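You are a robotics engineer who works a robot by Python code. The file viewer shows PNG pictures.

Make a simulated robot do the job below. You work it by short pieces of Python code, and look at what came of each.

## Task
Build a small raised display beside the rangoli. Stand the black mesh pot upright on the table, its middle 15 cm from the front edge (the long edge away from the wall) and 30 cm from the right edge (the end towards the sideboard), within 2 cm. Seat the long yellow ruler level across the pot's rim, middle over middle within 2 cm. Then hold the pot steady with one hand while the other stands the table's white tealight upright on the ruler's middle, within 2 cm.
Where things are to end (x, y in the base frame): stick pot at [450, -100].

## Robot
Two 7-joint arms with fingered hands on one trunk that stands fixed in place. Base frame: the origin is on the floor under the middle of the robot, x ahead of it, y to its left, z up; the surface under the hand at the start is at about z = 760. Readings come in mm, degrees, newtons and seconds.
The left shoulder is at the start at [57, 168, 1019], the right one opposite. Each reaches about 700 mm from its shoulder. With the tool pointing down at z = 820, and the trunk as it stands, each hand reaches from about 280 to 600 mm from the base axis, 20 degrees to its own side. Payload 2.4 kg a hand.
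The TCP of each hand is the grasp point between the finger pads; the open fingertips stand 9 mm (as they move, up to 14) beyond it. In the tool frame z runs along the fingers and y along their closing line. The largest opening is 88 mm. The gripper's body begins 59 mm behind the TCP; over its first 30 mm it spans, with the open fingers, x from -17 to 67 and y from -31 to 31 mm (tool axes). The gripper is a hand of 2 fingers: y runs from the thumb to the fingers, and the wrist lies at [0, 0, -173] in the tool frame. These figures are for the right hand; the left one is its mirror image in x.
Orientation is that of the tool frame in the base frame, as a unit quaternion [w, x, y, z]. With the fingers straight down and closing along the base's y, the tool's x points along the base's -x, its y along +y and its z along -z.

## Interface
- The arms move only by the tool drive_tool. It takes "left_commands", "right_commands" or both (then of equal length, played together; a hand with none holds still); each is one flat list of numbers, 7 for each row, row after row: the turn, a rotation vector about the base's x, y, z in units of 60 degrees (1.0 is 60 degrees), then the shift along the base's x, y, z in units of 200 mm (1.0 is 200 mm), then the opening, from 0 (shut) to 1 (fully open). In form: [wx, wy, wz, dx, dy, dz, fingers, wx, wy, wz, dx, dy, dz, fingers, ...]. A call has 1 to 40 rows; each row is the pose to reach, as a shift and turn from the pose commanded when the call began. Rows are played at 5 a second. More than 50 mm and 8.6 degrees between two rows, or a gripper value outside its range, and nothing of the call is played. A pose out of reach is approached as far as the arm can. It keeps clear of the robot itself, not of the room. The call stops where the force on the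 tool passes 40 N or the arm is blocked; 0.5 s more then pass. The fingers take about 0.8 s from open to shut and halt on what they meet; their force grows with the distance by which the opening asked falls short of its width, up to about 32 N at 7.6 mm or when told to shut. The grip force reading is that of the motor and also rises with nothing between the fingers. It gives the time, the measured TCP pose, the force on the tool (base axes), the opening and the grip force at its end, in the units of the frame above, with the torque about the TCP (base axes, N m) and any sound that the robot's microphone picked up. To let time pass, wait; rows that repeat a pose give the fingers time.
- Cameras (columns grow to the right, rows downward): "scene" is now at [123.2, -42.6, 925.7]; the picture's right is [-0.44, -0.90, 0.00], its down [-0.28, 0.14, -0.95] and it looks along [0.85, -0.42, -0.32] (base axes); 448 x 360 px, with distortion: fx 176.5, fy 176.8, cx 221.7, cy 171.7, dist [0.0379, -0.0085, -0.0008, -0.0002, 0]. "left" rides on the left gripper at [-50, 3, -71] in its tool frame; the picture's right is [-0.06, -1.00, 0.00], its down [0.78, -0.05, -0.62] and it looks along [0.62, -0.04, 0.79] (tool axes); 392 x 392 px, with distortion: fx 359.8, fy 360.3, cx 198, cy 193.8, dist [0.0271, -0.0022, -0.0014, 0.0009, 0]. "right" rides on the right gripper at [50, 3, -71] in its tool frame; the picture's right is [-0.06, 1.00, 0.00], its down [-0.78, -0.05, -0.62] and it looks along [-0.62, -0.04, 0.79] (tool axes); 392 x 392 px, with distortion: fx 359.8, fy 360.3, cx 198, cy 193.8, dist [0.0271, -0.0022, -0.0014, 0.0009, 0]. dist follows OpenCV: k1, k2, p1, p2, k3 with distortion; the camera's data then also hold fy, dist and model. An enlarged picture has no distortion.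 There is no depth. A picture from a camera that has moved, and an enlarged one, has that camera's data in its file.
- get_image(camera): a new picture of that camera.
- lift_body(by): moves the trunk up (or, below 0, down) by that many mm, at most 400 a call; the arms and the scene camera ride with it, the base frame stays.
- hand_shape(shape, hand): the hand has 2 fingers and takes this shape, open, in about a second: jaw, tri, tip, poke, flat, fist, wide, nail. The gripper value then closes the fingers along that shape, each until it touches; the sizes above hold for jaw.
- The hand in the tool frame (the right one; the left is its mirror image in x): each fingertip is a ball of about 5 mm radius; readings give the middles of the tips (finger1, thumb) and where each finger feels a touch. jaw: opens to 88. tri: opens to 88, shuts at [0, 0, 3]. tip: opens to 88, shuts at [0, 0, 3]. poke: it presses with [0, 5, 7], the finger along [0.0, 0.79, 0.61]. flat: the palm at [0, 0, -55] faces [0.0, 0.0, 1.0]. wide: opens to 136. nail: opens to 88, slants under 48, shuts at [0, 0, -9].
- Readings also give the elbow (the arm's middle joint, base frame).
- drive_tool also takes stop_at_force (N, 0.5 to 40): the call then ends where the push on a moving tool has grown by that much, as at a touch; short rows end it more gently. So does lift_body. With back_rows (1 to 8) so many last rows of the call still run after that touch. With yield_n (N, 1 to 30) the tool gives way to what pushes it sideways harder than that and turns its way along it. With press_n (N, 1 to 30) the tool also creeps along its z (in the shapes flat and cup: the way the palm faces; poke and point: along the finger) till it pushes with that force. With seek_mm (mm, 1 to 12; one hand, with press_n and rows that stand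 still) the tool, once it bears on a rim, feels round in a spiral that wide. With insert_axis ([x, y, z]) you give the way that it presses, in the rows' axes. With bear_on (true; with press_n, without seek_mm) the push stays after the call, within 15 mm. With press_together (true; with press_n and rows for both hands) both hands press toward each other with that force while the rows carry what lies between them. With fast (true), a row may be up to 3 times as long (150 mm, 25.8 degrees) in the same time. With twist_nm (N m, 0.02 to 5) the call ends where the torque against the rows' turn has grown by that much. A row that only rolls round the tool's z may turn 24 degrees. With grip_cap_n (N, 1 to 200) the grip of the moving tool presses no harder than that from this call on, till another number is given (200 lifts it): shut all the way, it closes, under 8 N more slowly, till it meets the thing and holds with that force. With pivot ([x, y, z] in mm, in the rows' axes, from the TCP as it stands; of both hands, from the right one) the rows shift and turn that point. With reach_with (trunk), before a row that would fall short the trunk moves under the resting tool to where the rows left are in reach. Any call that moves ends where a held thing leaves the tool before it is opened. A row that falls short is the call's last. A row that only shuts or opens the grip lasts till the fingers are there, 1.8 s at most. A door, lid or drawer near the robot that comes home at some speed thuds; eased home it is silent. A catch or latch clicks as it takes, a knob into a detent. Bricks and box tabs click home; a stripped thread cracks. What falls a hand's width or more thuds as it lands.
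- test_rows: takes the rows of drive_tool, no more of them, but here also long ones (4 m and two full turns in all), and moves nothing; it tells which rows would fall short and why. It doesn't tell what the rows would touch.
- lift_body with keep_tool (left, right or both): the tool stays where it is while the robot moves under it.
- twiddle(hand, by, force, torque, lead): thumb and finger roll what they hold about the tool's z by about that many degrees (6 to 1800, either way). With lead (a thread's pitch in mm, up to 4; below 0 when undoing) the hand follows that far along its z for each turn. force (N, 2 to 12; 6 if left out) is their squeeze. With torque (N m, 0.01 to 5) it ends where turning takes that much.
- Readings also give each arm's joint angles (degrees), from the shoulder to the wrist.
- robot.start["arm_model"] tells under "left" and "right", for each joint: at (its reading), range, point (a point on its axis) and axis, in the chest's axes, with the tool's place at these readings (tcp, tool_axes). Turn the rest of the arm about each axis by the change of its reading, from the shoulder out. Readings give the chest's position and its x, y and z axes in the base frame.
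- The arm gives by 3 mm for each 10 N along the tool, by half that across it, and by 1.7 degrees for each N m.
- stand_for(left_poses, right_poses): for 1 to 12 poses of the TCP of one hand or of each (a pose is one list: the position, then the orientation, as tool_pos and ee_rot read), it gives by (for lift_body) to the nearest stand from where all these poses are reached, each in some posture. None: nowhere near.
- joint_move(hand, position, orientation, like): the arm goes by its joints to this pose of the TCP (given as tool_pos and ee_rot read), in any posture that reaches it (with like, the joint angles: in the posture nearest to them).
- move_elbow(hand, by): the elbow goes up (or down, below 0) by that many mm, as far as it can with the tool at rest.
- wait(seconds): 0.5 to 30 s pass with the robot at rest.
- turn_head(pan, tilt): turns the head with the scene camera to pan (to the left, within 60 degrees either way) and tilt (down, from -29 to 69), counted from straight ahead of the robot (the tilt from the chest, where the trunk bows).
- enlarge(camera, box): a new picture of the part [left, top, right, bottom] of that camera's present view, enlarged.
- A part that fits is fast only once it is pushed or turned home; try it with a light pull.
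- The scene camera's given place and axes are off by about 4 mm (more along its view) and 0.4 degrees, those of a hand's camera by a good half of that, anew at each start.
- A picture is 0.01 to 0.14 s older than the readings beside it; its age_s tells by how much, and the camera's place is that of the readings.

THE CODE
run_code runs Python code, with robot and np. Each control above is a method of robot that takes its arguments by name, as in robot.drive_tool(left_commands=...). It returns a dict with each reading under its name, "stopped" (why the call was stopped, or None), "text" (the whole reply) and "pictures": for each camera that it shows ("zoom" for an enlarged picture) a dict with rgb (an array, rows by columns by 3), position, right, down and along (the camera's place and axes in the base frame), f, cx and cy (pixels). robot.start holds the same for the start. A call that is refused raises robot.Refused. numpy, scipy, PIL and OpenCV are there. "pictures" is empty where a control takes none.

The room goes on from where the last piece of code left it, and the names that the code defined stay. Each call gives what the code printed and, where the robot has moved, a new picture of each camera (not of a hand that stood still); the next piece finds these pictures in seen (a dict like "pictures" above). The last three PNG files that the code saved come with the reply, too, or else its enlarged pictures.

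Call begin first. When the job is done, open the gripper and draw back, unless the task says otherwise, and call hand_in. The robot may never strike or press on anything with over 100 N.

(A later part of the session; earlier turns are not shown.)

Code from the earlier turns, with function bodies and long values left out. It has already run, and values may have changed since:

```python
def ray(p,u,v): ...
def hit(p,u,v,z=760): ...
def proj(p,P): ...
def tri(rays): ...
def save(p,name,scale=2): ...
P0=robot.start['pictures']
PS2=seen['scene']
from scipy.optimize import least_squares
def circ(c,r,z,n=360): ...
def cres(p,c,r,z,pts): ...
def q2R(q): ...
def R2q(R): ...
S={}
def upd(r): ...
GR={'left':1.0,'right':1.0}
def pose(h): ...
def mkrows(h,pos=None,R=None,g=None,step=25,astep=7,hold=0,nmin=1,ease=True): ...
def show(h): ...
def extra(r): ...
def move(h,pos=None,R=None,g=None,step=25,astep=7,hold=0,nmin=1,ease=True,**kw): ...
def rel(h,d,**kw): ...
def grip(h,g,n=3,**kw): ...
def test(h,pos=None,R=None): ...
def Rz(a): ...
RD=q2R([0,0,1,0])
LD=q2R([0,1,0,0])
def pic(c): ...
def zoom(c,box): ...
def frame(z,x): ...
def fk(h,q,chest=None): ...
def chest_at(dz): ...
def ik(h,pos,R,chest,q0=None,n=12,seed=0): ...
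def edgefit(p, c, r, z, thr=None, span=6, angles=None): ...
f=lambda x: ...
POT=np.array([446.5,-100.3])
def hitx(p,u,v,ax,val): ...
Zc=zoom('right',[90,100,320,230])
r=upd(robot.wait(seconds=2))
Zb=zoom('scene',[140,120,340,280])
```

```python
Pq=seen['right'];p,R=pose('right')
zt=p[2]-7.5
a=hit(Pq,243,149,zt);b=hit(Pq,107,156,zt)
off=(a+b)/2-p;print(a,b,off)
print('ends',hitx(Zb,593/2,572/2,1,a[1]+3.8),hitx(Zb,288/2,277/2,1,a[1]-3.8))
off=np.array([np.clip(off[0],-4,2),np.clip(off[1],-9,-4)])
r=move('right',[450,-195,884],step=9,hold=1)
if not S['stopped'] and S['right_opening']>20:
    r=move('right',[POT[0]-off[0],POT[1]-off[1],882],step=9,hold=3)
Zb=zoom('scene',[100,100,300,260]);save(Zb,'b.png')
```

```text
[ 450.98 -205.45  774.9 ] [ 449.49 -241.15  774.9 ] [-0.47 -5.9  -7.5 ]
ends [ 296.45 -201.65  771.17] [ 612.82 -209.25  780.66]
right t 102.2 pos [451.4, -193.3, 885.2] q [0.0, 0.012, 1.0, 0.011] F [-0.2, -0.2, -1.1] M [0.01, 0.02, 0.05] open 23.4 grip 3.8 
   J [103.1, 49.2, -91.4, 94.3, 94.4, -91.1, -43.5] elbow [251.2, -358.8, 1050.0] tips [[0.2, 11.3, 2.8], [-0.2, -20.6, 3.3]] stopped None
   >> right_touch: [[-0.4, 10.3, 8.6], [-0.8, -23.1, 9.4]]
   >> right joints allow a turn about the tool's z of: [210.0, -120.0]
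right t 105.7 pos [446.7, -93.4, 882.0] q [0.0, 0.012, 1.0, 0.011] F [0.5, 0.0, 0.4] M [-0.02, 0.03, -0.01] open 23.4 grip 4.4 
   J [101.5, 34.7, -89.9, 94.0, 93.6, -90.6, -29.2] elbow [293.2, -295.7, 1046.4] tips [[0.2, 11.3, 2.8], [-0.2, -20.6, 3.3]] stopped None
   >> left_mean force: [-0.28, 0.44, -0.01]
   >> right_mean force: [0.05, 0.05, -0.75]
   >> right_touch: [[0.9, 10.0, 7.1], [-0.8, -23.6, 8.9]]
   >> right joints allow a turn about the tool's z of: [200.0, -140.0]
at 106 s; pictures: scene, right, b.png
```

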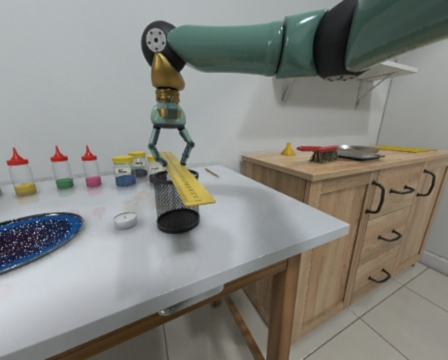

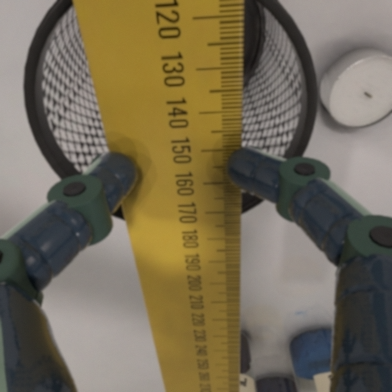

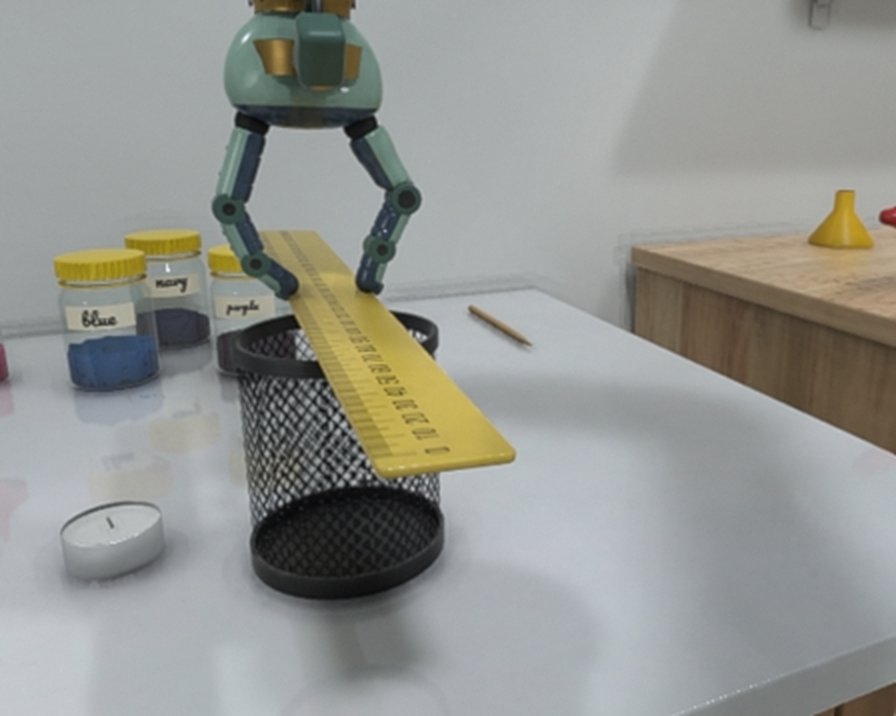

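```python
Pq=seen['right']
e=edgefit(Pq,POT,41.5,858,angles=list(range(45,121,8))+list(range(-120,-44,8)),span=5)
o=least_squares(lambda x:cres(Pq,x[:2],41.3,x[2],e),[*POT,858],loss='soft_l1');print(o.x,np.round(o.fun,1))
c=o.x[:2] if np.linalg.norm(o.x[:2]-POT)<5 else POT
c=(c+POT)/2
move('right',[c[0]-off[0],c[1]-off[1],872],step=4,hold=2,ease=False)
r=rel('right',[0,0,-10],step=1,ease=False,stop_at_force=1.5)
r=upd(robot.wait(seconds=0.6));show('right');extra(r)
Zb=zoom('scene',[130,135,230,215]);save(Zb,'b.png')
```

```text
[ 444.78 -100.61  859.69] [-2.6 -0.2 -0.1  2.4  0.6 -0.2 -0.2 -0.  -0.1 -0.  -0.3 -0.1 -0.2 -0.2  3. ]
right t 106.8 pos [445.7, -95.2, 871.6] q [0.0, 0.012, 1.0, 0.011] F [-1.4, 0.4, 0.1] M [0.0, 0.0, 0.01] open 23.4 grip 3.4 
   J [101.5, 35.0, -92.0, 94.6, 93.4, -88.6, -29.1] elbow [292.6, -304.2, 1045.6] tips [[0.2, 11.3, 2.8], [-0.2, -20.6, 3.3]] stopped None
   >> left_mean force: [0.13, 0.0, -0.17]
   >> right_mean force: [-0.19, -0.34, -0.19]
   >> right_touch: [[0.6, 9.7, 7.9], [-0.6, -22.8, 9.2]]
   >> right joints allow a turn about the tool's z of: [200.0, -140.0]
right t 108.3 pos [445.0, -94.6, 870.0] q [0.0, 0.012, 1.0, 0.01] F [0.2, 0.6, -1.4] M [0.0, 0.0, -0.01] open 23.4 grip 4.0 
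   J [101.2, 35.0, -92.0, 94.5, 93.1, -88.3, -29.2] elbow [290.5, -300.9, 1045.4] tips [[0.2, 11.3, 2.8], [-0.2, -20.6, 3.3]] stopped stopped in row 5 (right hand): the force on the tool changed by as much as was asked; the commanded pose now lies on the row's line, as far along as the tool got
   >> right_touch: [[0.3, 9.6, 8.5], [0.7, -23.1, 8.2]]
   >> right joints allow a turn about the tool's z of: [200.0, -140.0]
   >> stopped in row 5 (right hand): the force on the tool changed by as much as was asked; the commanded pose now lies on the row's line, as far along as the tool got
right t 108.9 pos [445.0, -94.7, 870.0] q [0.0, 0.012, 1.0, 0.011] F [0.5, -0.3, -0.2] M [0.01, 0.02, 0.01] open 23.4 grip 4.0 
   J [101.2, 35.0, -92.0, 94.5, 93.1, -88.3, -29.2] elbow [290.5, -300.9, 1045.4] tips [[0.2, 11.3, 2.8], [-0.2, -20.6, 3.3]] stopped None
   >> left_mean force: [-0.34, 0.09, -0.24]
   >> right_mean force: [-0.27, 0.48, -0.14]
   >> right_touch: [[0.5, 10.0, 8.2], [-0.3, -23.1, 8.3]]
at 109 s; pictures: scene, right, b.png
```

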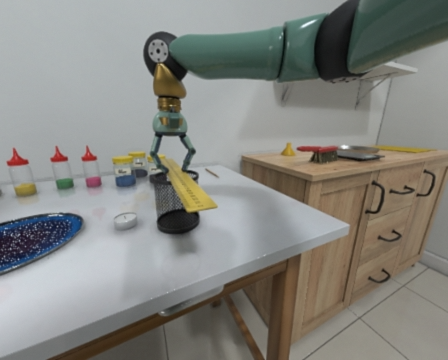

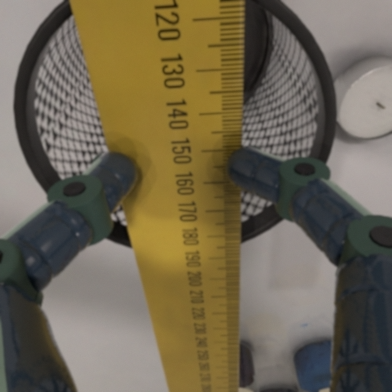

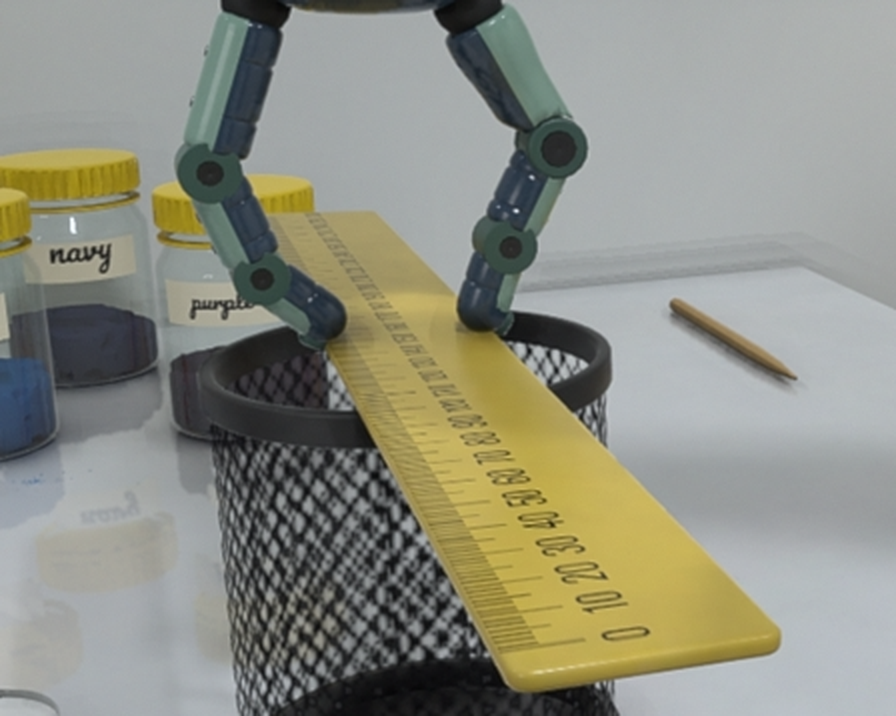

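```python
for i in range(5):
    r=upd(robot.drive_tool(right_commands=[0,0,0,0,0,-1/200,0.0]*5))
    mf=r.get('right_mean force');print(S['right_tool_pos'],mf,S['right_opening'],r.get('right_touch'),S['stopped'])
    if mf[2]>0.5 or S['stopped']: break
Zb=zoom('scene',[130,135,230,215]);save(Zb,'b.png')
```

```text
[444.7, -94.8, 869.7] [0.46, 0.24, 1.75] 23.4 [[-1.7, 10.5, 7.4], [-0.3, -23.0, 8.0]] None
at 110 s; pictures: scene, b.png
```

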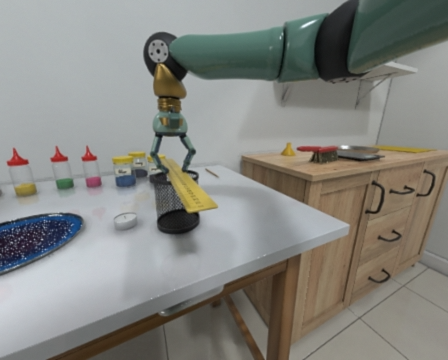

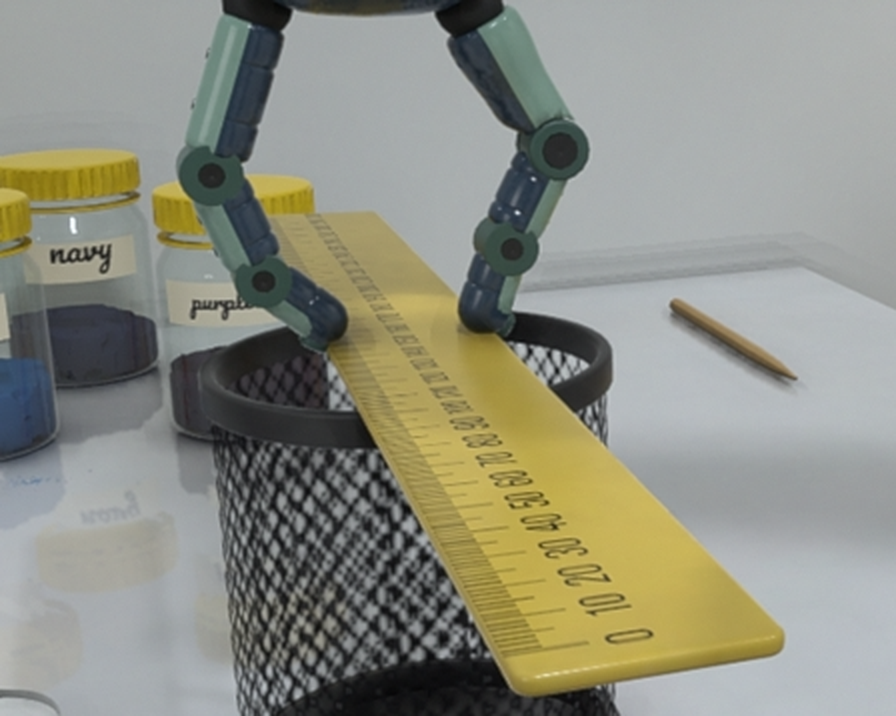

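```python
r=upd(robot.drive_tool(right_commands=[0,0,0,0,0,0,0.28, 0,0,0,0,0,0,0.33, 0,0,0,0,0,0,0.39, 0,0,0,0,0,0,0.46,0,0,0,0,0,0,0.46]));GR['right']=0.46;show('right');extra(r)
rel('right',[0,-1,12],step=4,ease=False)
rel('right',[0,0,30],step=12,hold=2)
Zb=zoom('scene',[130,135,230,215]);save(Zb,'b.png')
```

```text
right t 112.1 pos [445.4, -95.6, 868.4] q [0.0, 0.012, 1.0, 0.01] F [0.2, 0.5, 2.8] M [-0.12, 0.01, 0.01] open 43.0 grip 0.1 
   J [101.1, 35.1, -92.1, 94.7, 93.0, -88.3, -29.1] elbow [290.5, -300.9, 1045.4] tips [[-0.7, 25.0, 3.1], [-0.2, -29.2, 3.3]] stopped None
   >> left_mean force: [0.06, -0.06, -0.05]
   >> right_mean force: [0.13, 0.35, 1.96]
   >> right_touch: [-, [-0.3, -29.0, 6.7]]
   >> right joints allow a turn about the tool's z of: [200.0, -140.0]
right t 113.2 pos [446.2, -96.8, 879.5] q [0.0, 0.012, 1.0, 0.011] F [-0.2, -0.4, 0.1] M [0.01, 0.04, -0.02] open 40.2 grip 0.1 
   J [102.1, 35.3, -91.3, 94.5, 94.0, -89.5, -29.4] elbow [290.4, -302.3, 1049.6] tips [[-0.7, 25.0, 3.1], [-0.4, -26.2, 3.3]] stopped None
   >> right joints allow a turn about the tool's z of: [200.0, -140.0]
right t 114.7 pos [446.5, -96.6, 910.8] q [0.0, 0.012, 1.0, 0.011] F [0.8, 0.4, -0.4] M [0.04, 0.0, 0.0] open 40.2 grip 0.1 
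   J [105.0, 34.9, -89.1, 93.4, 96.6, -93.3, -29.7] elbow [287.4, -300.4, 1063.8] tips [[-0.7, 25.0, 3.1], [-0.4, -26.2, 3.3]] stopped None
   >> left_mean force: [-0.24, -0.54, -0.16]
   >> right_mean force: [0.03, 0.07, 0.05]
   >> right joints allow a turn about the tool's z of: [200.0, -140.0]
at 115 s; pictures: scene, right, b.png
```

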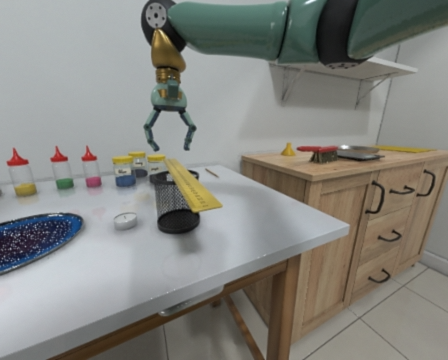

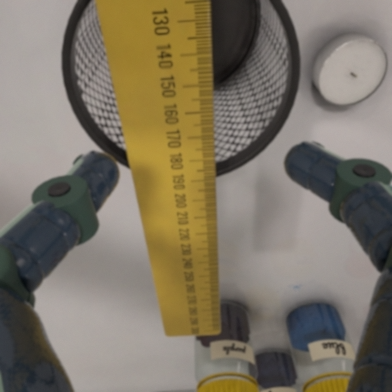

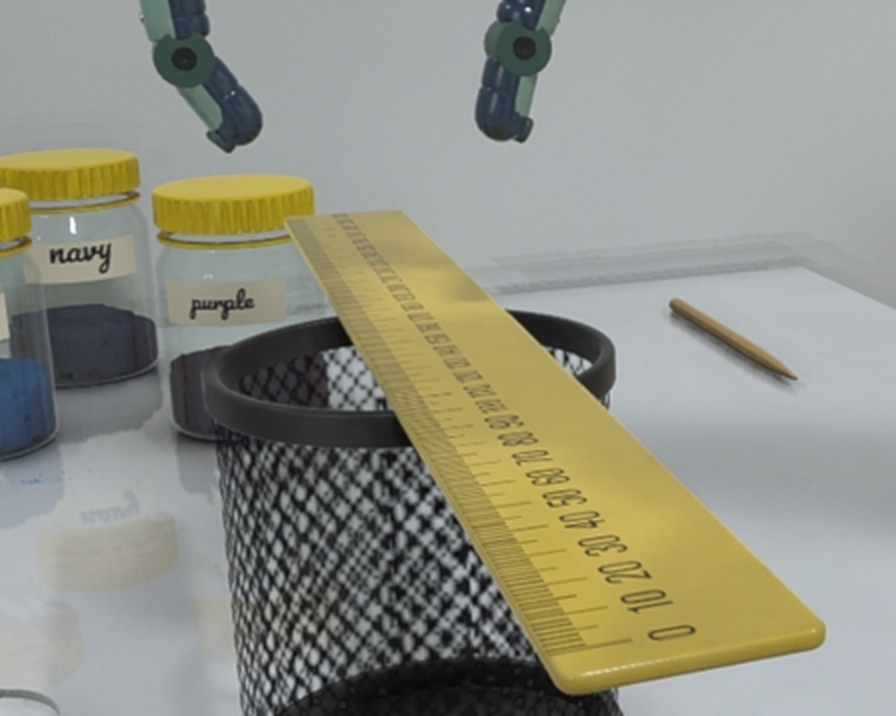

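```python
move('right',[400,-100,930],RD,g=0.75,step=15,hold=3)
Pq=pic('right');save(Pq,'a.png',2.5)
e=edgefit(Pq,POT,41.5,860,angles=list(range(45,121,8))+list(range(-120,-44,8)),span=5)
o=least_squares(lambda x:cres(Pq,x[:2],x[2],860,e),[*POT,41],loss='soft_l1');print(o.x,np.round(o.fun,1))
```

```text
right t 116.6 pos [398.9, -100.1, 928.1] q [0.0, -0.001, 1.0, 0.002] F [-0.6, 0.2, -0.2] M [0.03, 0.02, -0.01] open 66.1 grip 0.0 
   J [107.2, 39.7, -87.0, 106.6, 99.3, -96.2, -22.4] elbow [278.1, -319.1, 1068.3] tips [[0.3, 38.5, 2.8], [0.0, -39.1, 4.2]] stopped None
   >> left_mean force: [-0.01, -0.26, -0.32]
   >> right_mean force: [-0.09, -0.01, 0.23]
   >> right joints allow a turn about the tool's z of: [200.0, -150.0]
[ 442.71 -101.96   40.05] [ 0.3  0.1 -0.  -0.   0.1 -0.1  0.1 -0.3  0.  -0.1  0.   0.3  0.   0.  -0.1 -0.  -0.1 -0.2  0.  -0.1]
at 117 s; pictures: scene, right, a.png
```

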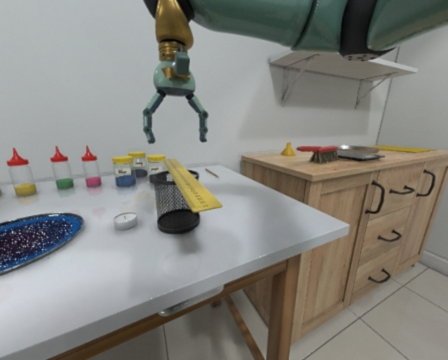

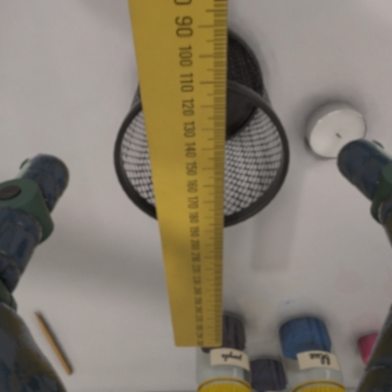

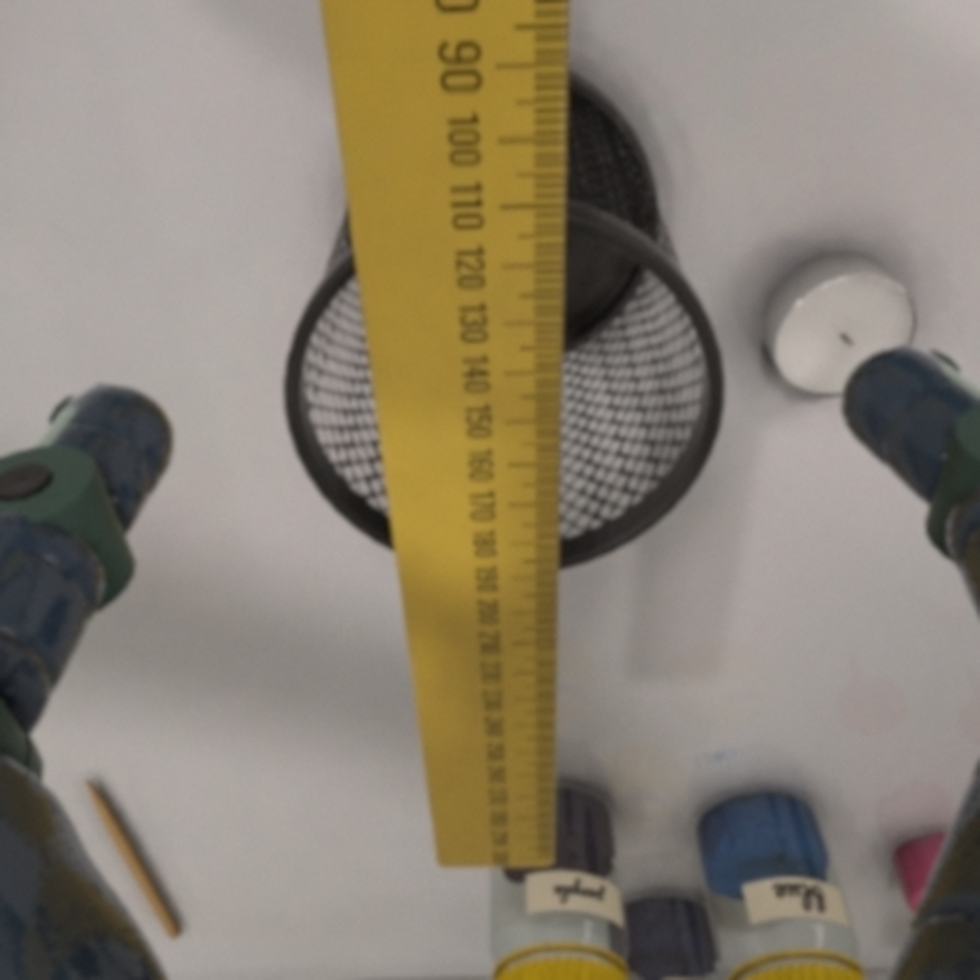

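```python
for z in (860,863):
    H=[hit(Pq,u/2.5,v/2.5,z) for u,v in[(563,420),(378,426),(321,0),(569,0),(440,865),(555,863),(500,66),(508,421)]]
    print(np.array(H),(H[0]+H[1])/2)
print('base',least_squares(lambda x:cres(Pq,x[:2],41,760,np.array([(572,70),(620,105),(655,190)])/2.5),[446,-100]).x)
print(S['left_tool_pos'],S['left_elbow'],S['left_joint angles'])
```

```text
[[ 443.96  -90.93  860.  ]
 [ 443.12 -125.34  860.  ]
 [ 372.86 -123.03  860.  ]
 [ 374.95  -89.18  860.  ]
 [ 598.29 -129.23  860.  ]
 [ 599.37  -95.7   860.  ]
 [ 382.63  -99.07  860.  ]
 [ 443.53 -101.11  860.  ]] [ 443.54 -108.13  860.  ]
[[ 441.91  -91.08  863.  ]
 [ 441.09 -124.75  863.  ]
 [ 372.35 -122.49  863.  ]
 [ 374.4   -89.37  863.  ]
 [ 592.9  -128.56  863.  ]
 [ 593.96  -95.75  863.  ]
 [ 381.91  -99.05  863.  ]
 [ 441.49 -101.05  863.  ]] [ 441.5  -107.92  863.  ]
base [ 444.99 -100.77]
[377.2, 182.9, 1008.9] [191.6, 354.4, 1174.7] [147.6, 48.5, -122.0, 107.1, -58.7, 89.4, 139.1]
at 117 s; pictures: none, as the robot has not moved
```

```python
POT=np.array([444.0,-101.5])
t=np.radians(12);AX=np.array([0,np.cos(t),-np.sin(t)])
RS=frame(AX,[0,0,1])
G=np.array([POT[0],POT[1],803])-3*AX
move('right',[430,-230,940],RD,step=25)
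ch=(S['chest position'],S['chest axes'])
q=S['right_joint angles']
for P in ([430,-230,900],G-100*AX,G):
    e,c,q=ik('right',np.array(P,float),RS,ch,q0=q)[0];print(P,e,np.round(q),np.round(fk('right',q,ch)[2][3:]))
test('right',[430,-230,900],RS)
test('right',G,RS)
```

```text
right t 118.5 pos [430.7, -231.3, 941.1] q [-0.002, -0.002, 1.0, -0.002] F [0.5, -1.2, 0.0] M [0.02, 0.0, 0.03] open 66.1 grip 0.1 
   J [106.8, 55.1, -85.8, 96.6, 96.5, -101.1, -47.8] elbow [227.4, -374.7, 1065.1] tips [[0.3, 38.5, 2.8], [0.0, -39.1, 4.2]] stopped None
   >> right joints allow a turn about the tool's z of: [220.0, -120.0]
[430, -230, 900] 0.0 [ 44.  51. -20.  72. 132. -94.   9.] [[ 182. -370.  909.]
 [ 263. -394.  907.]
 [ 430. -399.  936.]
 [ 430. -346.  925.]]
[ 444.   -202.25  824.41] 0.0 [ 43.  42. -24.  62. 125. -93.  -1.] [[ 196. -339.  882.]
 [ 275. -363.  862.]
 [ 444. -372.  860.]
 [ 444. -318.  849.]]
[ 444.   -104.43  803.62] 0.0 [ 39.  33. -26.  73. 118. -79.   5.] [[ 195. -305.  850.]
 [ 278. -307.  833.]
 [ 444. -274.  840.]
 [ 444. -220.  828.]]
every row is in reach
right fingertips at the last pose, as now bent (base frame): [[468.0, -226.0, 899.0], [391.0, -224.0, 899.0]]
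every row is in reach
right fingertips at the last pose, as now bent (base frame): [[482.0, -100.0, 802.0], [405.0, -99.0, 802.0]]
at 119 s; pictures: scene, right
```

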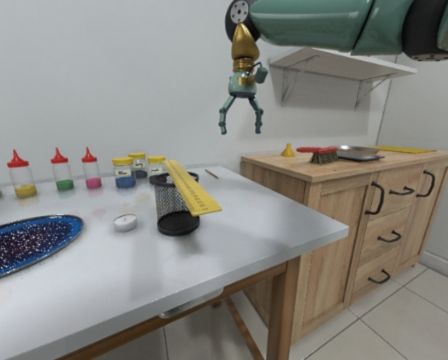

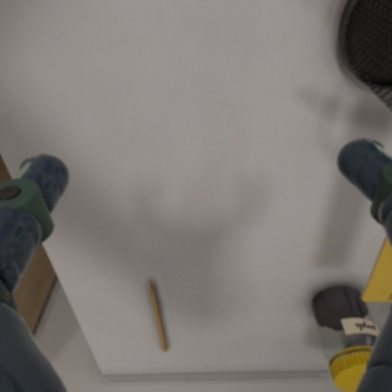

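```python
print(tri([ray(P0['scene'],307,155),ray(PS2,366,150)]))
print(tri([ray(P0['scene'],237,138),ray(PS2,297,100)]))
move('right',[430,-215,920],RS,step=25,astep=6,hold=1)
P,R,pts=fk('right',S['right_joint angles']);print(np.round(pts))
```

```text
(array([ 468.1 , -491.79,  808.13]), [np.float64(0.8026091343937419), np.float64(0.8026091343938792)])
(array([ 902.07, -514.9 ,  804.4 ]), [np.float64(0.4789117716504919), np.float64(0.478911771650351)])
right t 123.3 pos [429.4, -214.1, 918.8] q [-0.446, 0.552, 0.546, 0.445] F [-0.1, 0.6, -0.2] M [-0.02, 0.0, 0.02] open 66.1 grip 0.1 
   J [69.5, 65.7, -66.9, 78.6, 158.3, -78.0, -2.5] elbow [177.6, -402.1, 982.2] tips [[0.3, 38.5, 2.8], [0.0, -39.1, 4.2]] stopped None
   >> right joints allow a turn about the tool's z of: [170.0, -190.0]
[[  54. -103. 1039.]
 [  54. -168. 1039.]
 [  84. -242. 1023.]
 [ 178. -404.  985.]
 [ 261. -415.  973.]
 [ 427. -383.  958.]
 [ 427. -329.  947.]]
at 123 s; pictures: scene, right
```

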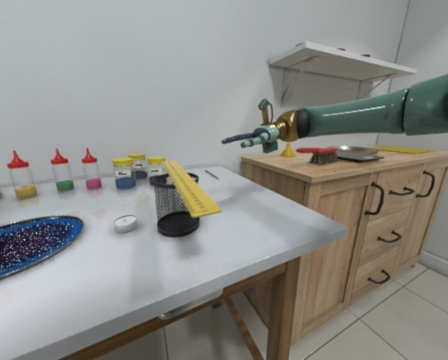

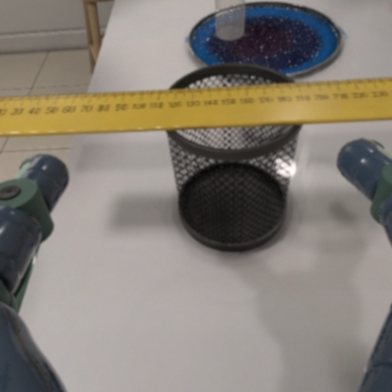

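```python
Pside0=seen['right']
r=upd(robot.hand_shape(shape='wide',hand='right'));GR['right']=1.0
move('right',G-100*AX,RS,g=0.88,step=15,hold=3,stop_at_force=6)
P,R,pts=fk('right',S['right_joint angles']);print(np.round(pts))
Pside=pic('right');save(Pside,'a.png',2.5)
```

```text
right t 129.1 pos [444.7, -201.1, 825.3] q [-0.446, 0.55, 0.55, 0.443] F [0.4, -0.3, 0.8] M [0.03, 0.02, 0.0] open 122.8 grip 3.9 
   J [53.4, 51.8, -51.5, 63.8, 145.2, -83.1, -9.1] elbow [195.9, -368.5, 918.5] tips [[-0.4, 62.1, -2.1], [0.2, -60.6, -3.1]] stopped None
   >> left_mean force: [-0.14, 0.17, -0.19]
   >> right_mean force: [0.18, -0.15, -0.09]
   >> right joints allow a turn about the tool's z of: [190.0, -170.0]
[[  54. -104. 1037.]
 [  54. -168. 1037.]
 [  90. -231. 1002.]
 [ 197. -367.  920.]
 [ 276. -385.  896.]
 [ 442. -370.  865.]
 [ 442. -317.  854.]]
at 129 s; pictures: scene, right, a.png
```

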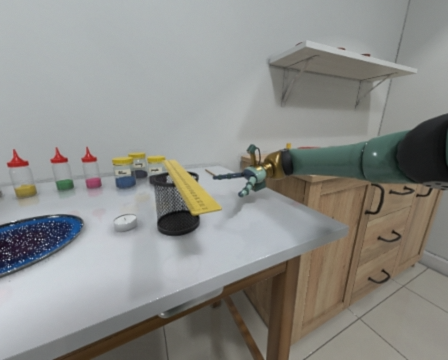

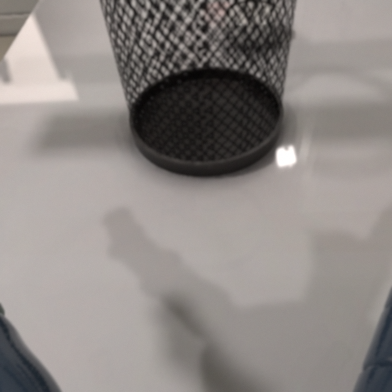

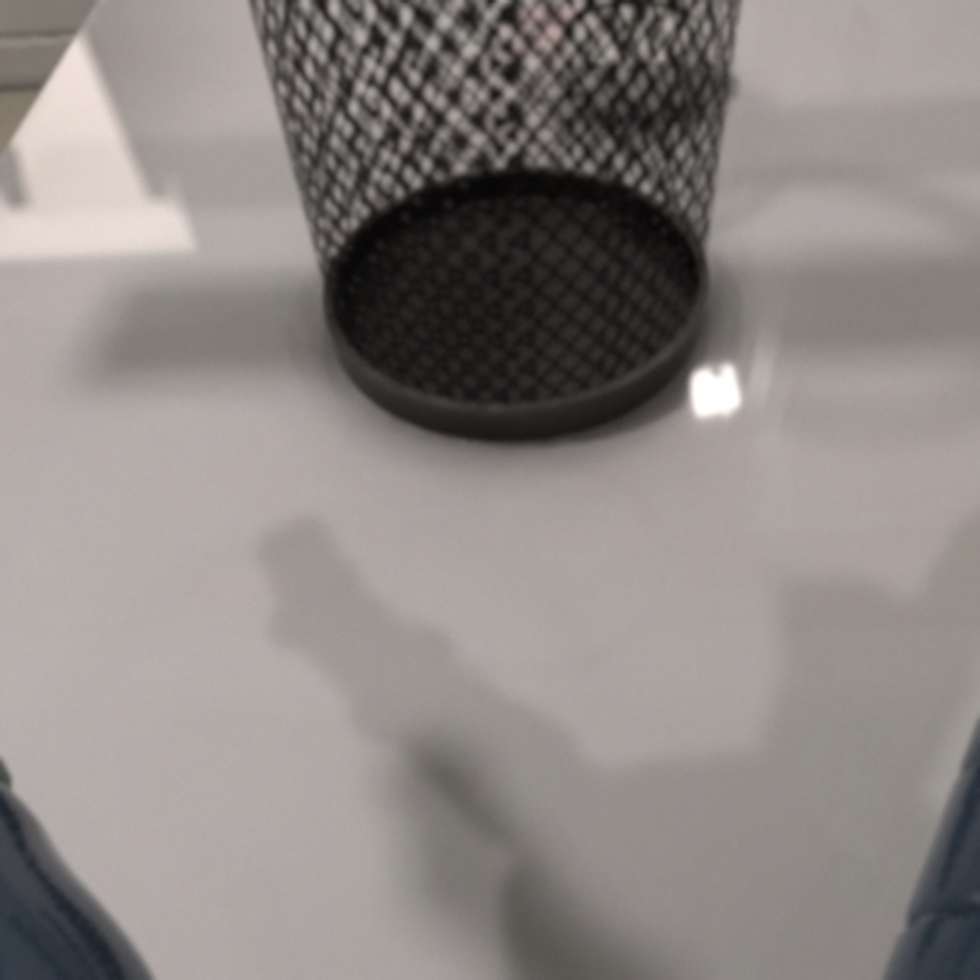

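```python
o=least_squares(lambda x:cres(Pside,x[:2],x[2],767,np.array([(324,298),(709,280),(515,168),(400,198),(630,188)])/2.5)+cres(Pside,x[:2],x[2],760,np.array([(510,440),(420,424),(610,420)])/2.5),[446,-100,41]);print(o.x,o.fun)
grip('right',0.88,n=3,grip_cap_n=200)
test('left',[484,-4,772],LD)
move('left',[440,40,960],LD,g=0.7,step=25)
move('left',[460,-2,880],LD,step=15,hold=3)
PLa=pic('left');save(PLa,'a.png',2.5)
```

```text
[447.2  -98.2   42.59] [-0.37 -0.27  0.44  0.13 -0.31  0.35 -0.2   0.24]
right t 130.2 pos [444.7, -201.1, 825.3] q [-0.446, 0.55, 0.55, 0.443] F [-0.3, 0.1, -0.1] M [0.03, 0.0, -0.02] open 119.4 grip 0.1 
   J [53.4, 51.8, -51.5, 63.8, 145.2, -83.1, -9.1] elbow [195.9, -368.5, 918.5] tips [[0.0, 64.7, -6.6], [-0.2, -64.5, -9.3]] stopped None
   >> left_mean force: [0.42, 0.23, -0.01]
   >> right_mean force: [-0.11, 0.07, -0.05]
   >> right joints allow a turn about the tool's z of: [190.0, -170.0]
every row is in reach
left fingertips at the last pose, as now bent (base frame): [[484.0, -53.0, 769.0], [484.0, 46.0, 769.0]]
left t 132.5 pos [440.2, 37.4, 959.8] q [0.001, 1.0, -0.001, 0.001] F [0.6, -1.0, -0.1] M [0.0, 0.01, 0.0] open 61.2 grip 0.0 
   J [131.0, 19.5, -117.2, 87.4, -57.7, 78.4, 146.9] elbow [280.7, 236.5, 1169.4] tips [[-0.1, 35.9, 3.8], [0.0, -37.2, 3.0]] stopped None
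   >> left joints allow a turn about the tool's z of: [320.0, -40.0]
left t 135.8 pos [460.6, -0.9, 879.4] q [0.001, 1.0, -0.001, 0.001] F [0.6, 0.4, -0.1] M [0.0, 0.04, -0.03] open 61.2 grip 0.0 
   J [120.0, 10.4, -119.9, 79.4, -62.4, 70.6, 148.3] elbow [306.8, 194.9, 1125.0] tips [[-0.1, 35.9, 3.8], [0.0, -37.2, 3.0]] stopped None
   >> left_mean force: [-0.08, 0.29, 0.09]
   >> right_mean force: [-0.09, -0.05, -0.11]
   >> left joints allow a turn about the tool's z of: [320.0, -40.0]
at 136 s; pictures: scene, right, left, a.png
```

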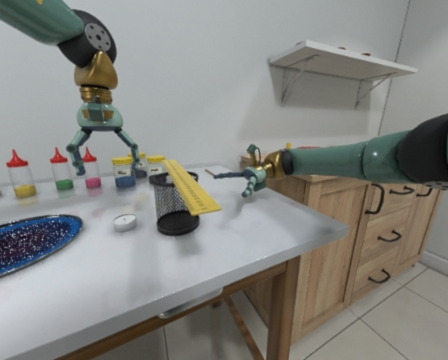

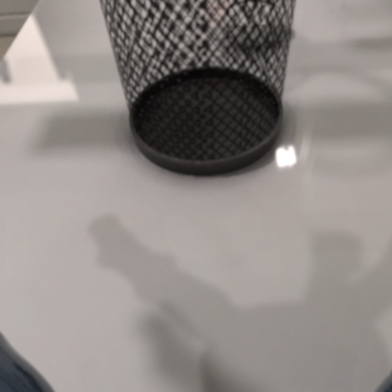

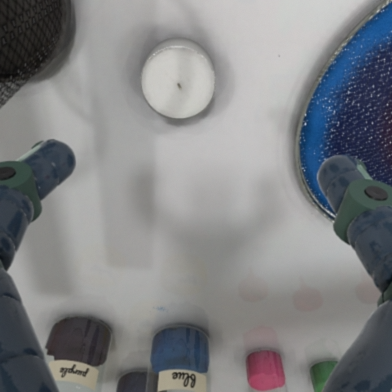

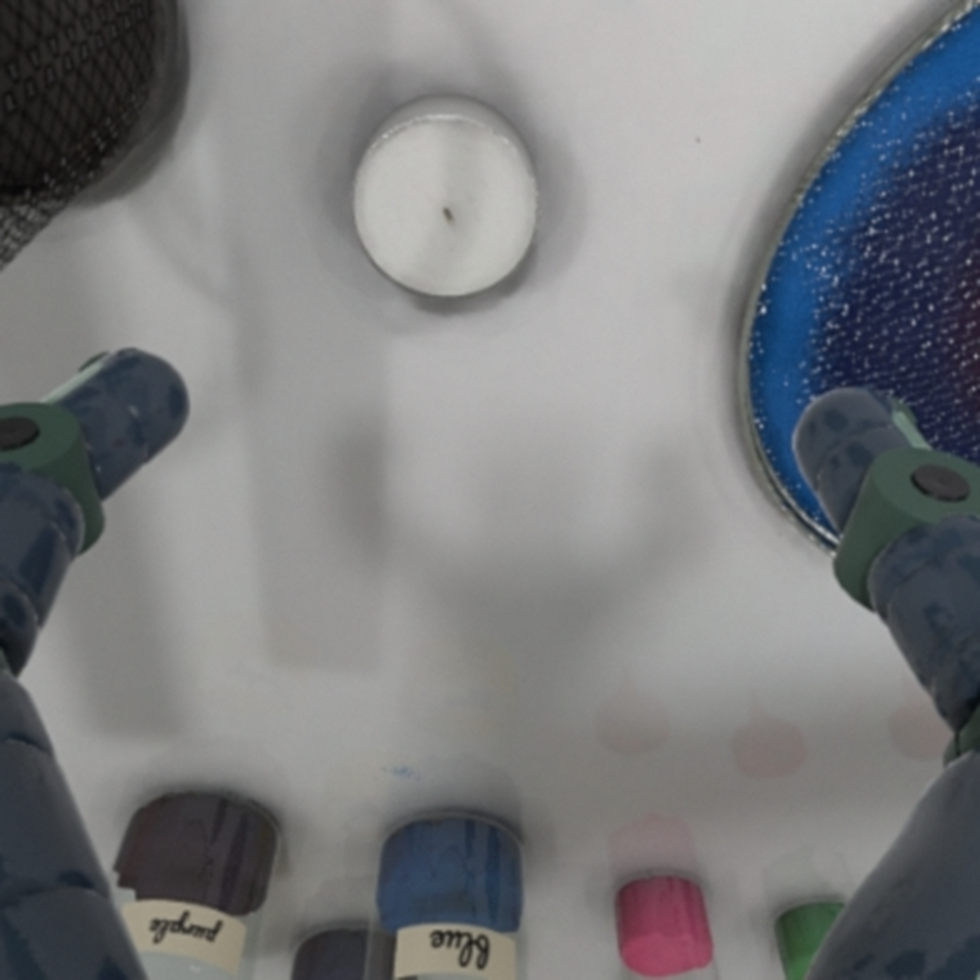

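```python
pts=np.array([(353,205),(538,205),(447,112),(447,297),(380,141),(512,141),(380,270),(512,270)])/2.5
o=least_squares(lambda x:cres(PLa,x[:2],x[2],776,pts),[484,-4,19]);print(o.x,o.fun)
TL=o.x[:2]
move('left',[TL[0],TL[1],800],LD,g=0.65,step=12,hold=3)
PLb=pic('left');save(PLb,'a.png',2.5)
Zb=zoom('scene',[70,130,220,250]);save(Zb,'b.png')
```

```text
[479.2   -8.84  18.62] [-0.12 -0.16  0.27  0.08 -0.43  0.27  0.34 -0.26]
left t 138.2 pos [479.0, -7.6, 802.2] q [-0.003, 1.0, -0.001, -0.003] F [-0.4, 0.7, 0.2] M [0.01, -0.01, 0.02] open 56.7 grip 0.0 
   J [110.2, 4.3, -125.4, 69.1, -63.9, 64.2, 144.7] elbow [321.9, 167.6, 1074.9] tips [[-0.2, 34.1, 3.6], [0.1, -33.9, 3.3]] stopped None
   >> left_mean force: [0.04, 0.37, -0.15]
   >> right_mean force: [-0.07, -0.05, -0.04]
   >> left joints allow a turn about the tool's z of: [320.0, -40.0]
at 138 s; pictures: scene, left, a.png, b.png
```

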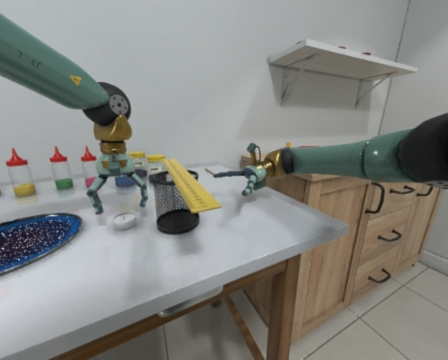

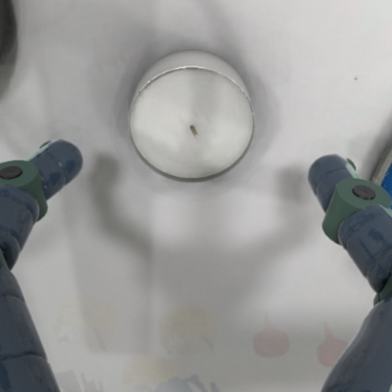

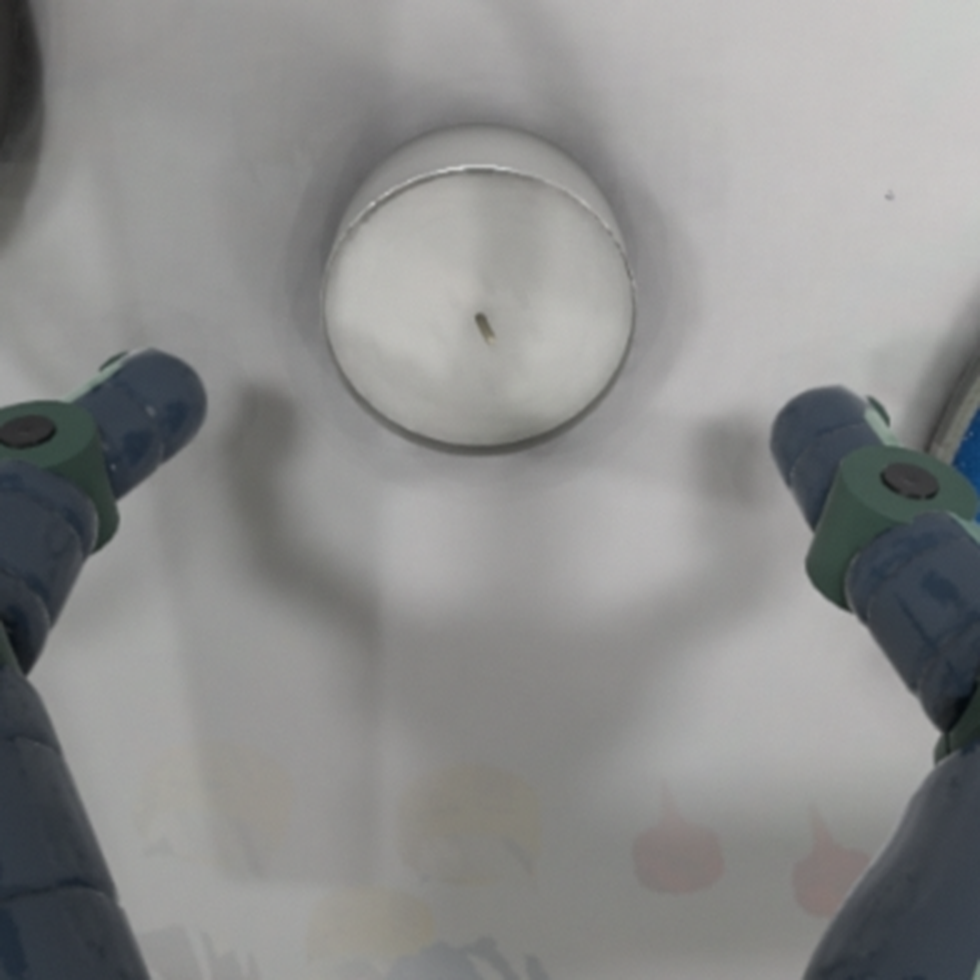

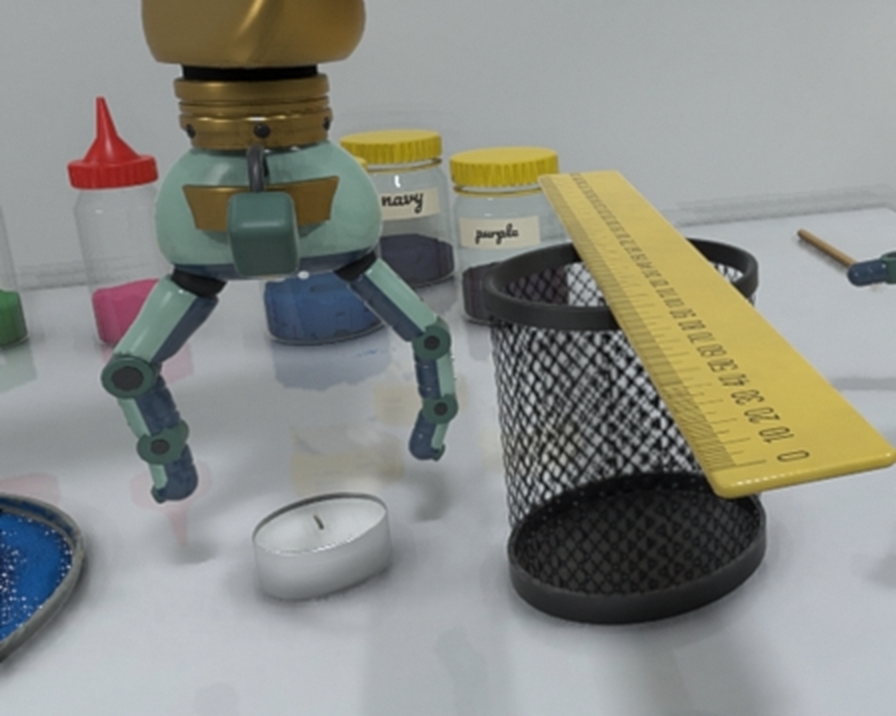

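```python
pts=np.array([(323,305),(636,305),(480,165),(480,455),(365,210),(597,210),(375,415),(585,412)])/2.5
o=least_squares(lambda x:cres(PLb,x[:2],19,x[2],pts),[484,-4,776]);print(o.x,o.fun)
o2=least_squares(lambda x:cres(PLb,x[:2],x[2],776,pts),[484,-4,19]);print(o2.x)
p,R=pose('left');print(proj(PLb,[p+R.apply(t) for t in S['left_fingertips']])*2.5)
TL=(o.x[:2]+o2.x[:2])/2
move('left',[TL[0],TL[1],780],LD,step=8,hold=2)
move('left',[TL[0],TL[1],772],LD,step=3,hold=2,ease=False,stop_at_force=3)
PLc=pic('left');save(PLc,'a.png',2.5)
Zb=zoom('scene',[80,170,170,242]);save(Zb,'b.png')
```

```text
[480.64  -8.61 775.2 ] [-0.18 -0.14  0.05  0.51 -0.06  0.29 -0.07 -0.43]
[480.22  -8.63  18.84]
[[141.35 401.81]
 [826.17 440.97]]
left t 139.8 pos [481.1, -8.5, 778.7] q [-0.002, 1.0, 0.0, 0.0] F [0.0, 0.8, 0.3] M [-0.01, 0.0, 0.01] open 56.7 grip 0.1 
   J [107.1, 3.2, -126.4, 66.8, -65.2, 62.1, 144.3] elbow [324.6, 163.8, 1059.7] tips [[-0.2, 34.1, 3.6], [0.1, -33.9, 3.3]] stopped None
   >> left_mean force: [-0.03, 0.3, 0.11]
   >> right_mean force: [-0.22, -0.68, -0.24]
   >> left joints allow a turn about the tool's z of: [320.0, -30.0]
left t 141.0 pos [479.9, -8.1, 772.1] q [0.0, 1.0, 0.002, -0.001] F [-0.3, 0.3, 0.1] M [0.02, 0.01, 0.0] open 56.7 grip 0.1 
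   J [106.5, 3.4, -126.7, 67.1, -65.6, 61.0, 144.9] elbow [324.3, 162.4, 1056.7] tips [[-0.2, 34.1, 3.6], [0.1, -33.9, 3.3]] stopped None
   >> left_mean force: [-0.32, 0.39, 0.37]
   >> right_mean force: [0.01, -0.1, 0.25]
   >> left joints allow a turn about the tool's z of: [320.0, -30.0]
at 141 s; pictures: scene, left, a.png, b.png
```

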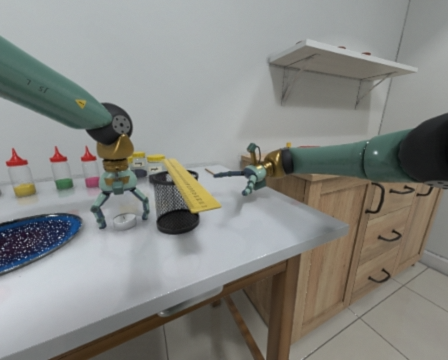

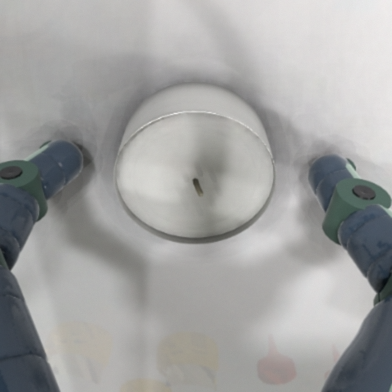

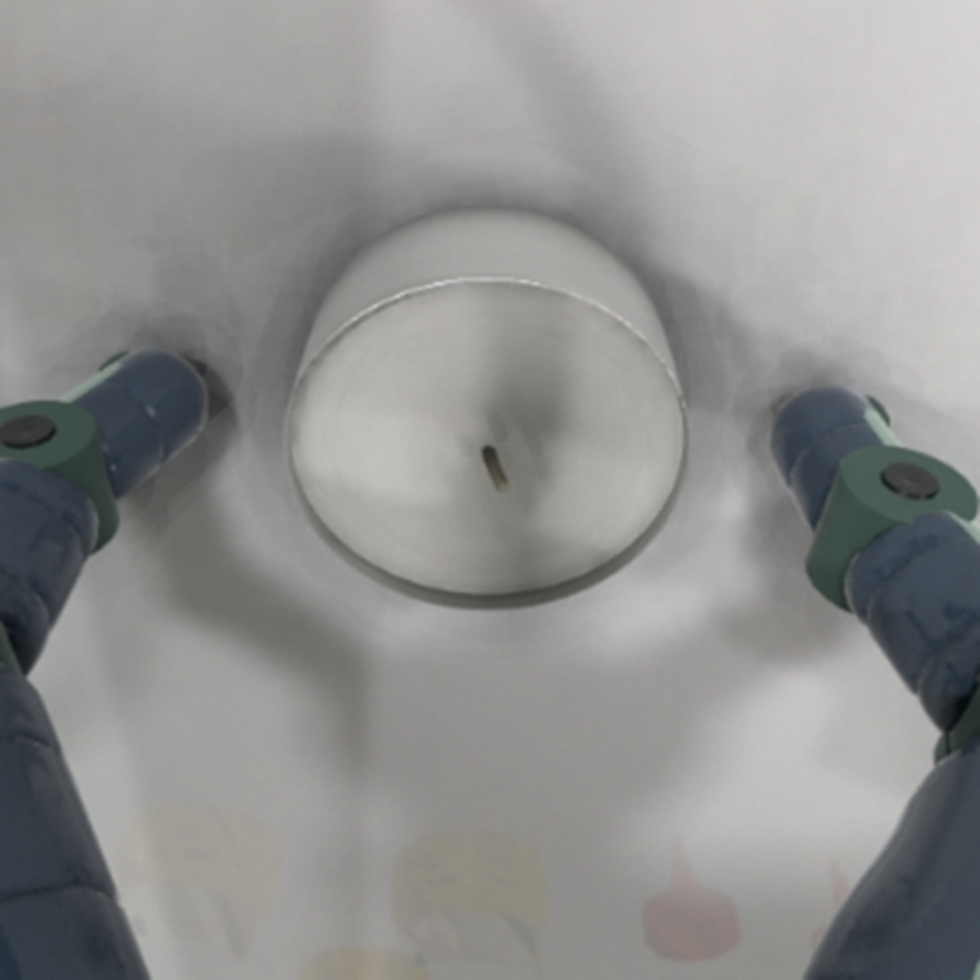

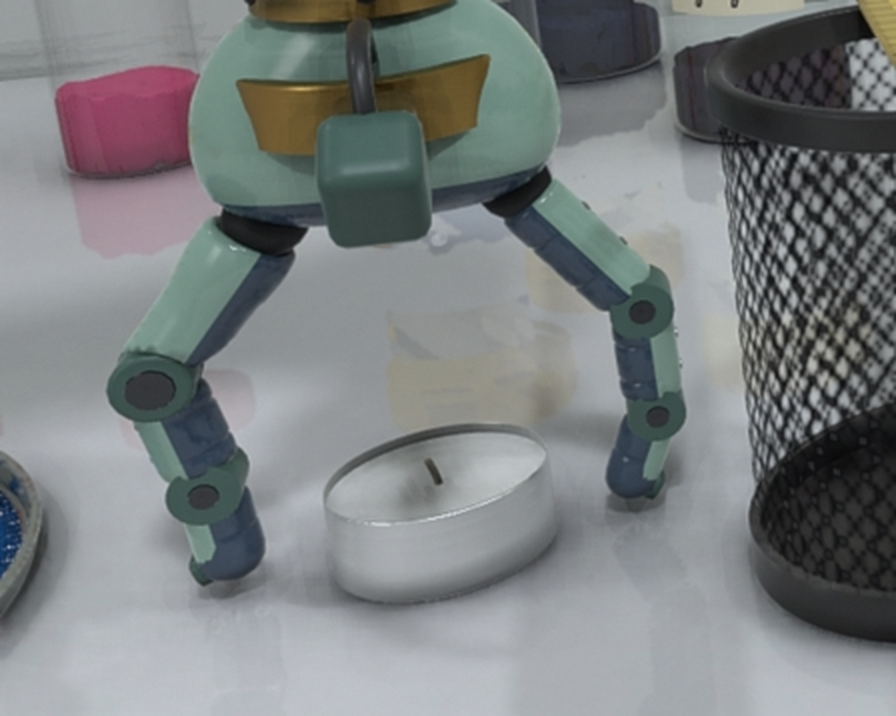

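```python
grip('left',0.5,n=2,grip_cap_n=4)
grip('left',0.2,n=5,grip_cap_n=4)
ZG=S['left_tool_pos'][2]
PLg=pic('left')
rel('left',[0,0,12],step=4,hold=2)
r=upd(robot.wait(seconds=2));show('left');extra(r)
PLh=pic('left');save(np.hstack([PLg['rgb'],PLh['rgb']]),'a.png',1.5)
Zb=zoom('scene',[80,160,170,232]);save(Zb,'b.png')
```

```text
left t 142.5 pos [479.9, -8.1, 772.2] q [0.0, 1.0, 0.002, -0.001] F [0.2, 0.1, 0.5] M [0.0, -0.01, -0.03] open 43.7 grip 0.1 
   J [106.5, 3.4, -126.7, 67.1, -65.6, 61.0, 144.9] elbow [324.3, 162.4, 1056.7] tips [[-0.2, 26.5, 2.8], [-0.6, -27.4, 3.0]] stopped None
   >> left_mean force: [0.01, -0.11, 0.44]
   >> right_mean force: [-0.22, -0.23, 0.19]
   >> left joints allow a turn about the tool's z of: [320.0, -30.0]
left t 143.8 pos [479.9, -8.1, 772.2] q [0.0, 1.0, 0.002, -0.001] F [0.1, 0.2, -0.2] M [0.01, -0.01, -0.02] open 32.7 grip 3.8 
   J [106.5, 3.4, -126.7, 67.1, -65.6, 61.0, 144.9] elbow [324.3, 162.4, 1056.7] tips [[0.0, 21.5, 3.6], [0.4, -22.1, 2.3]] stopped None
   >> left_mean force: [0.15, 0.11, 0.01]
   >> left_touch: [[-0.6, 19.3, 2.9], [-0.4, -17.8, 2.3]]
   >> right_mean force: [0.03, 0.22, 0.08]
   >> left joints allow a turn about the tool's z of: [320.0, -30.0]
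left t 145.3 pos [480.4, -8.1, 784.2] q [0.0, 1.0, 0.002, -0.001] F [0.3, 0.1, 0.2] M [0.01, 0.02, 0.0] open 32.7 grip 4.1 
   J [108.1, 3.9, -126.0, 68.2, -65.1, 62.1, 145.0] elbow [323.6, 165.2, 1063.2] tips [[0.0, 21.5, 3.6], [0.4, -22.1, 2.3]] stopped None
   >> left_mean force: [-0.05, -0.12, 0.24]
   >> left_touch: [[-0.2, 18.3, 3.6], [0.2, -17.9, 3.6]]
   >> right_mean force: [0.33, 0.01, 0.1]
   >> left joints allow a turn about the tool's z of: [320.0, -30.0]
left t 147.3 pos [479.8, -7.4, 783.6] q [0.0, 1.0, 0.002, -0.001] F [0.4, 0.7, 0.8] M [0.01, 0.0, -0.01] open 32.7 grip 4.0 
   J [108.1, 4.1, -126.1, 68.4, -65.1, 62.0, 145.0] elbow [325.4, 165.3, 1063.2] tips [[0.0, 21.5, 3.6], [0.4, -22.1, 2.3]] stopped None
   >> left_mean force: [0.0, -0.17, 0.09]
   >> left_touch: [[0.7, 19.2, 4.5], [0.2, -18.4, 3.4]]
   >> right_mean force: [-0.04, -0.15, -0.02]
at 147 s; pictures: scene, left, a.png, b.png
```

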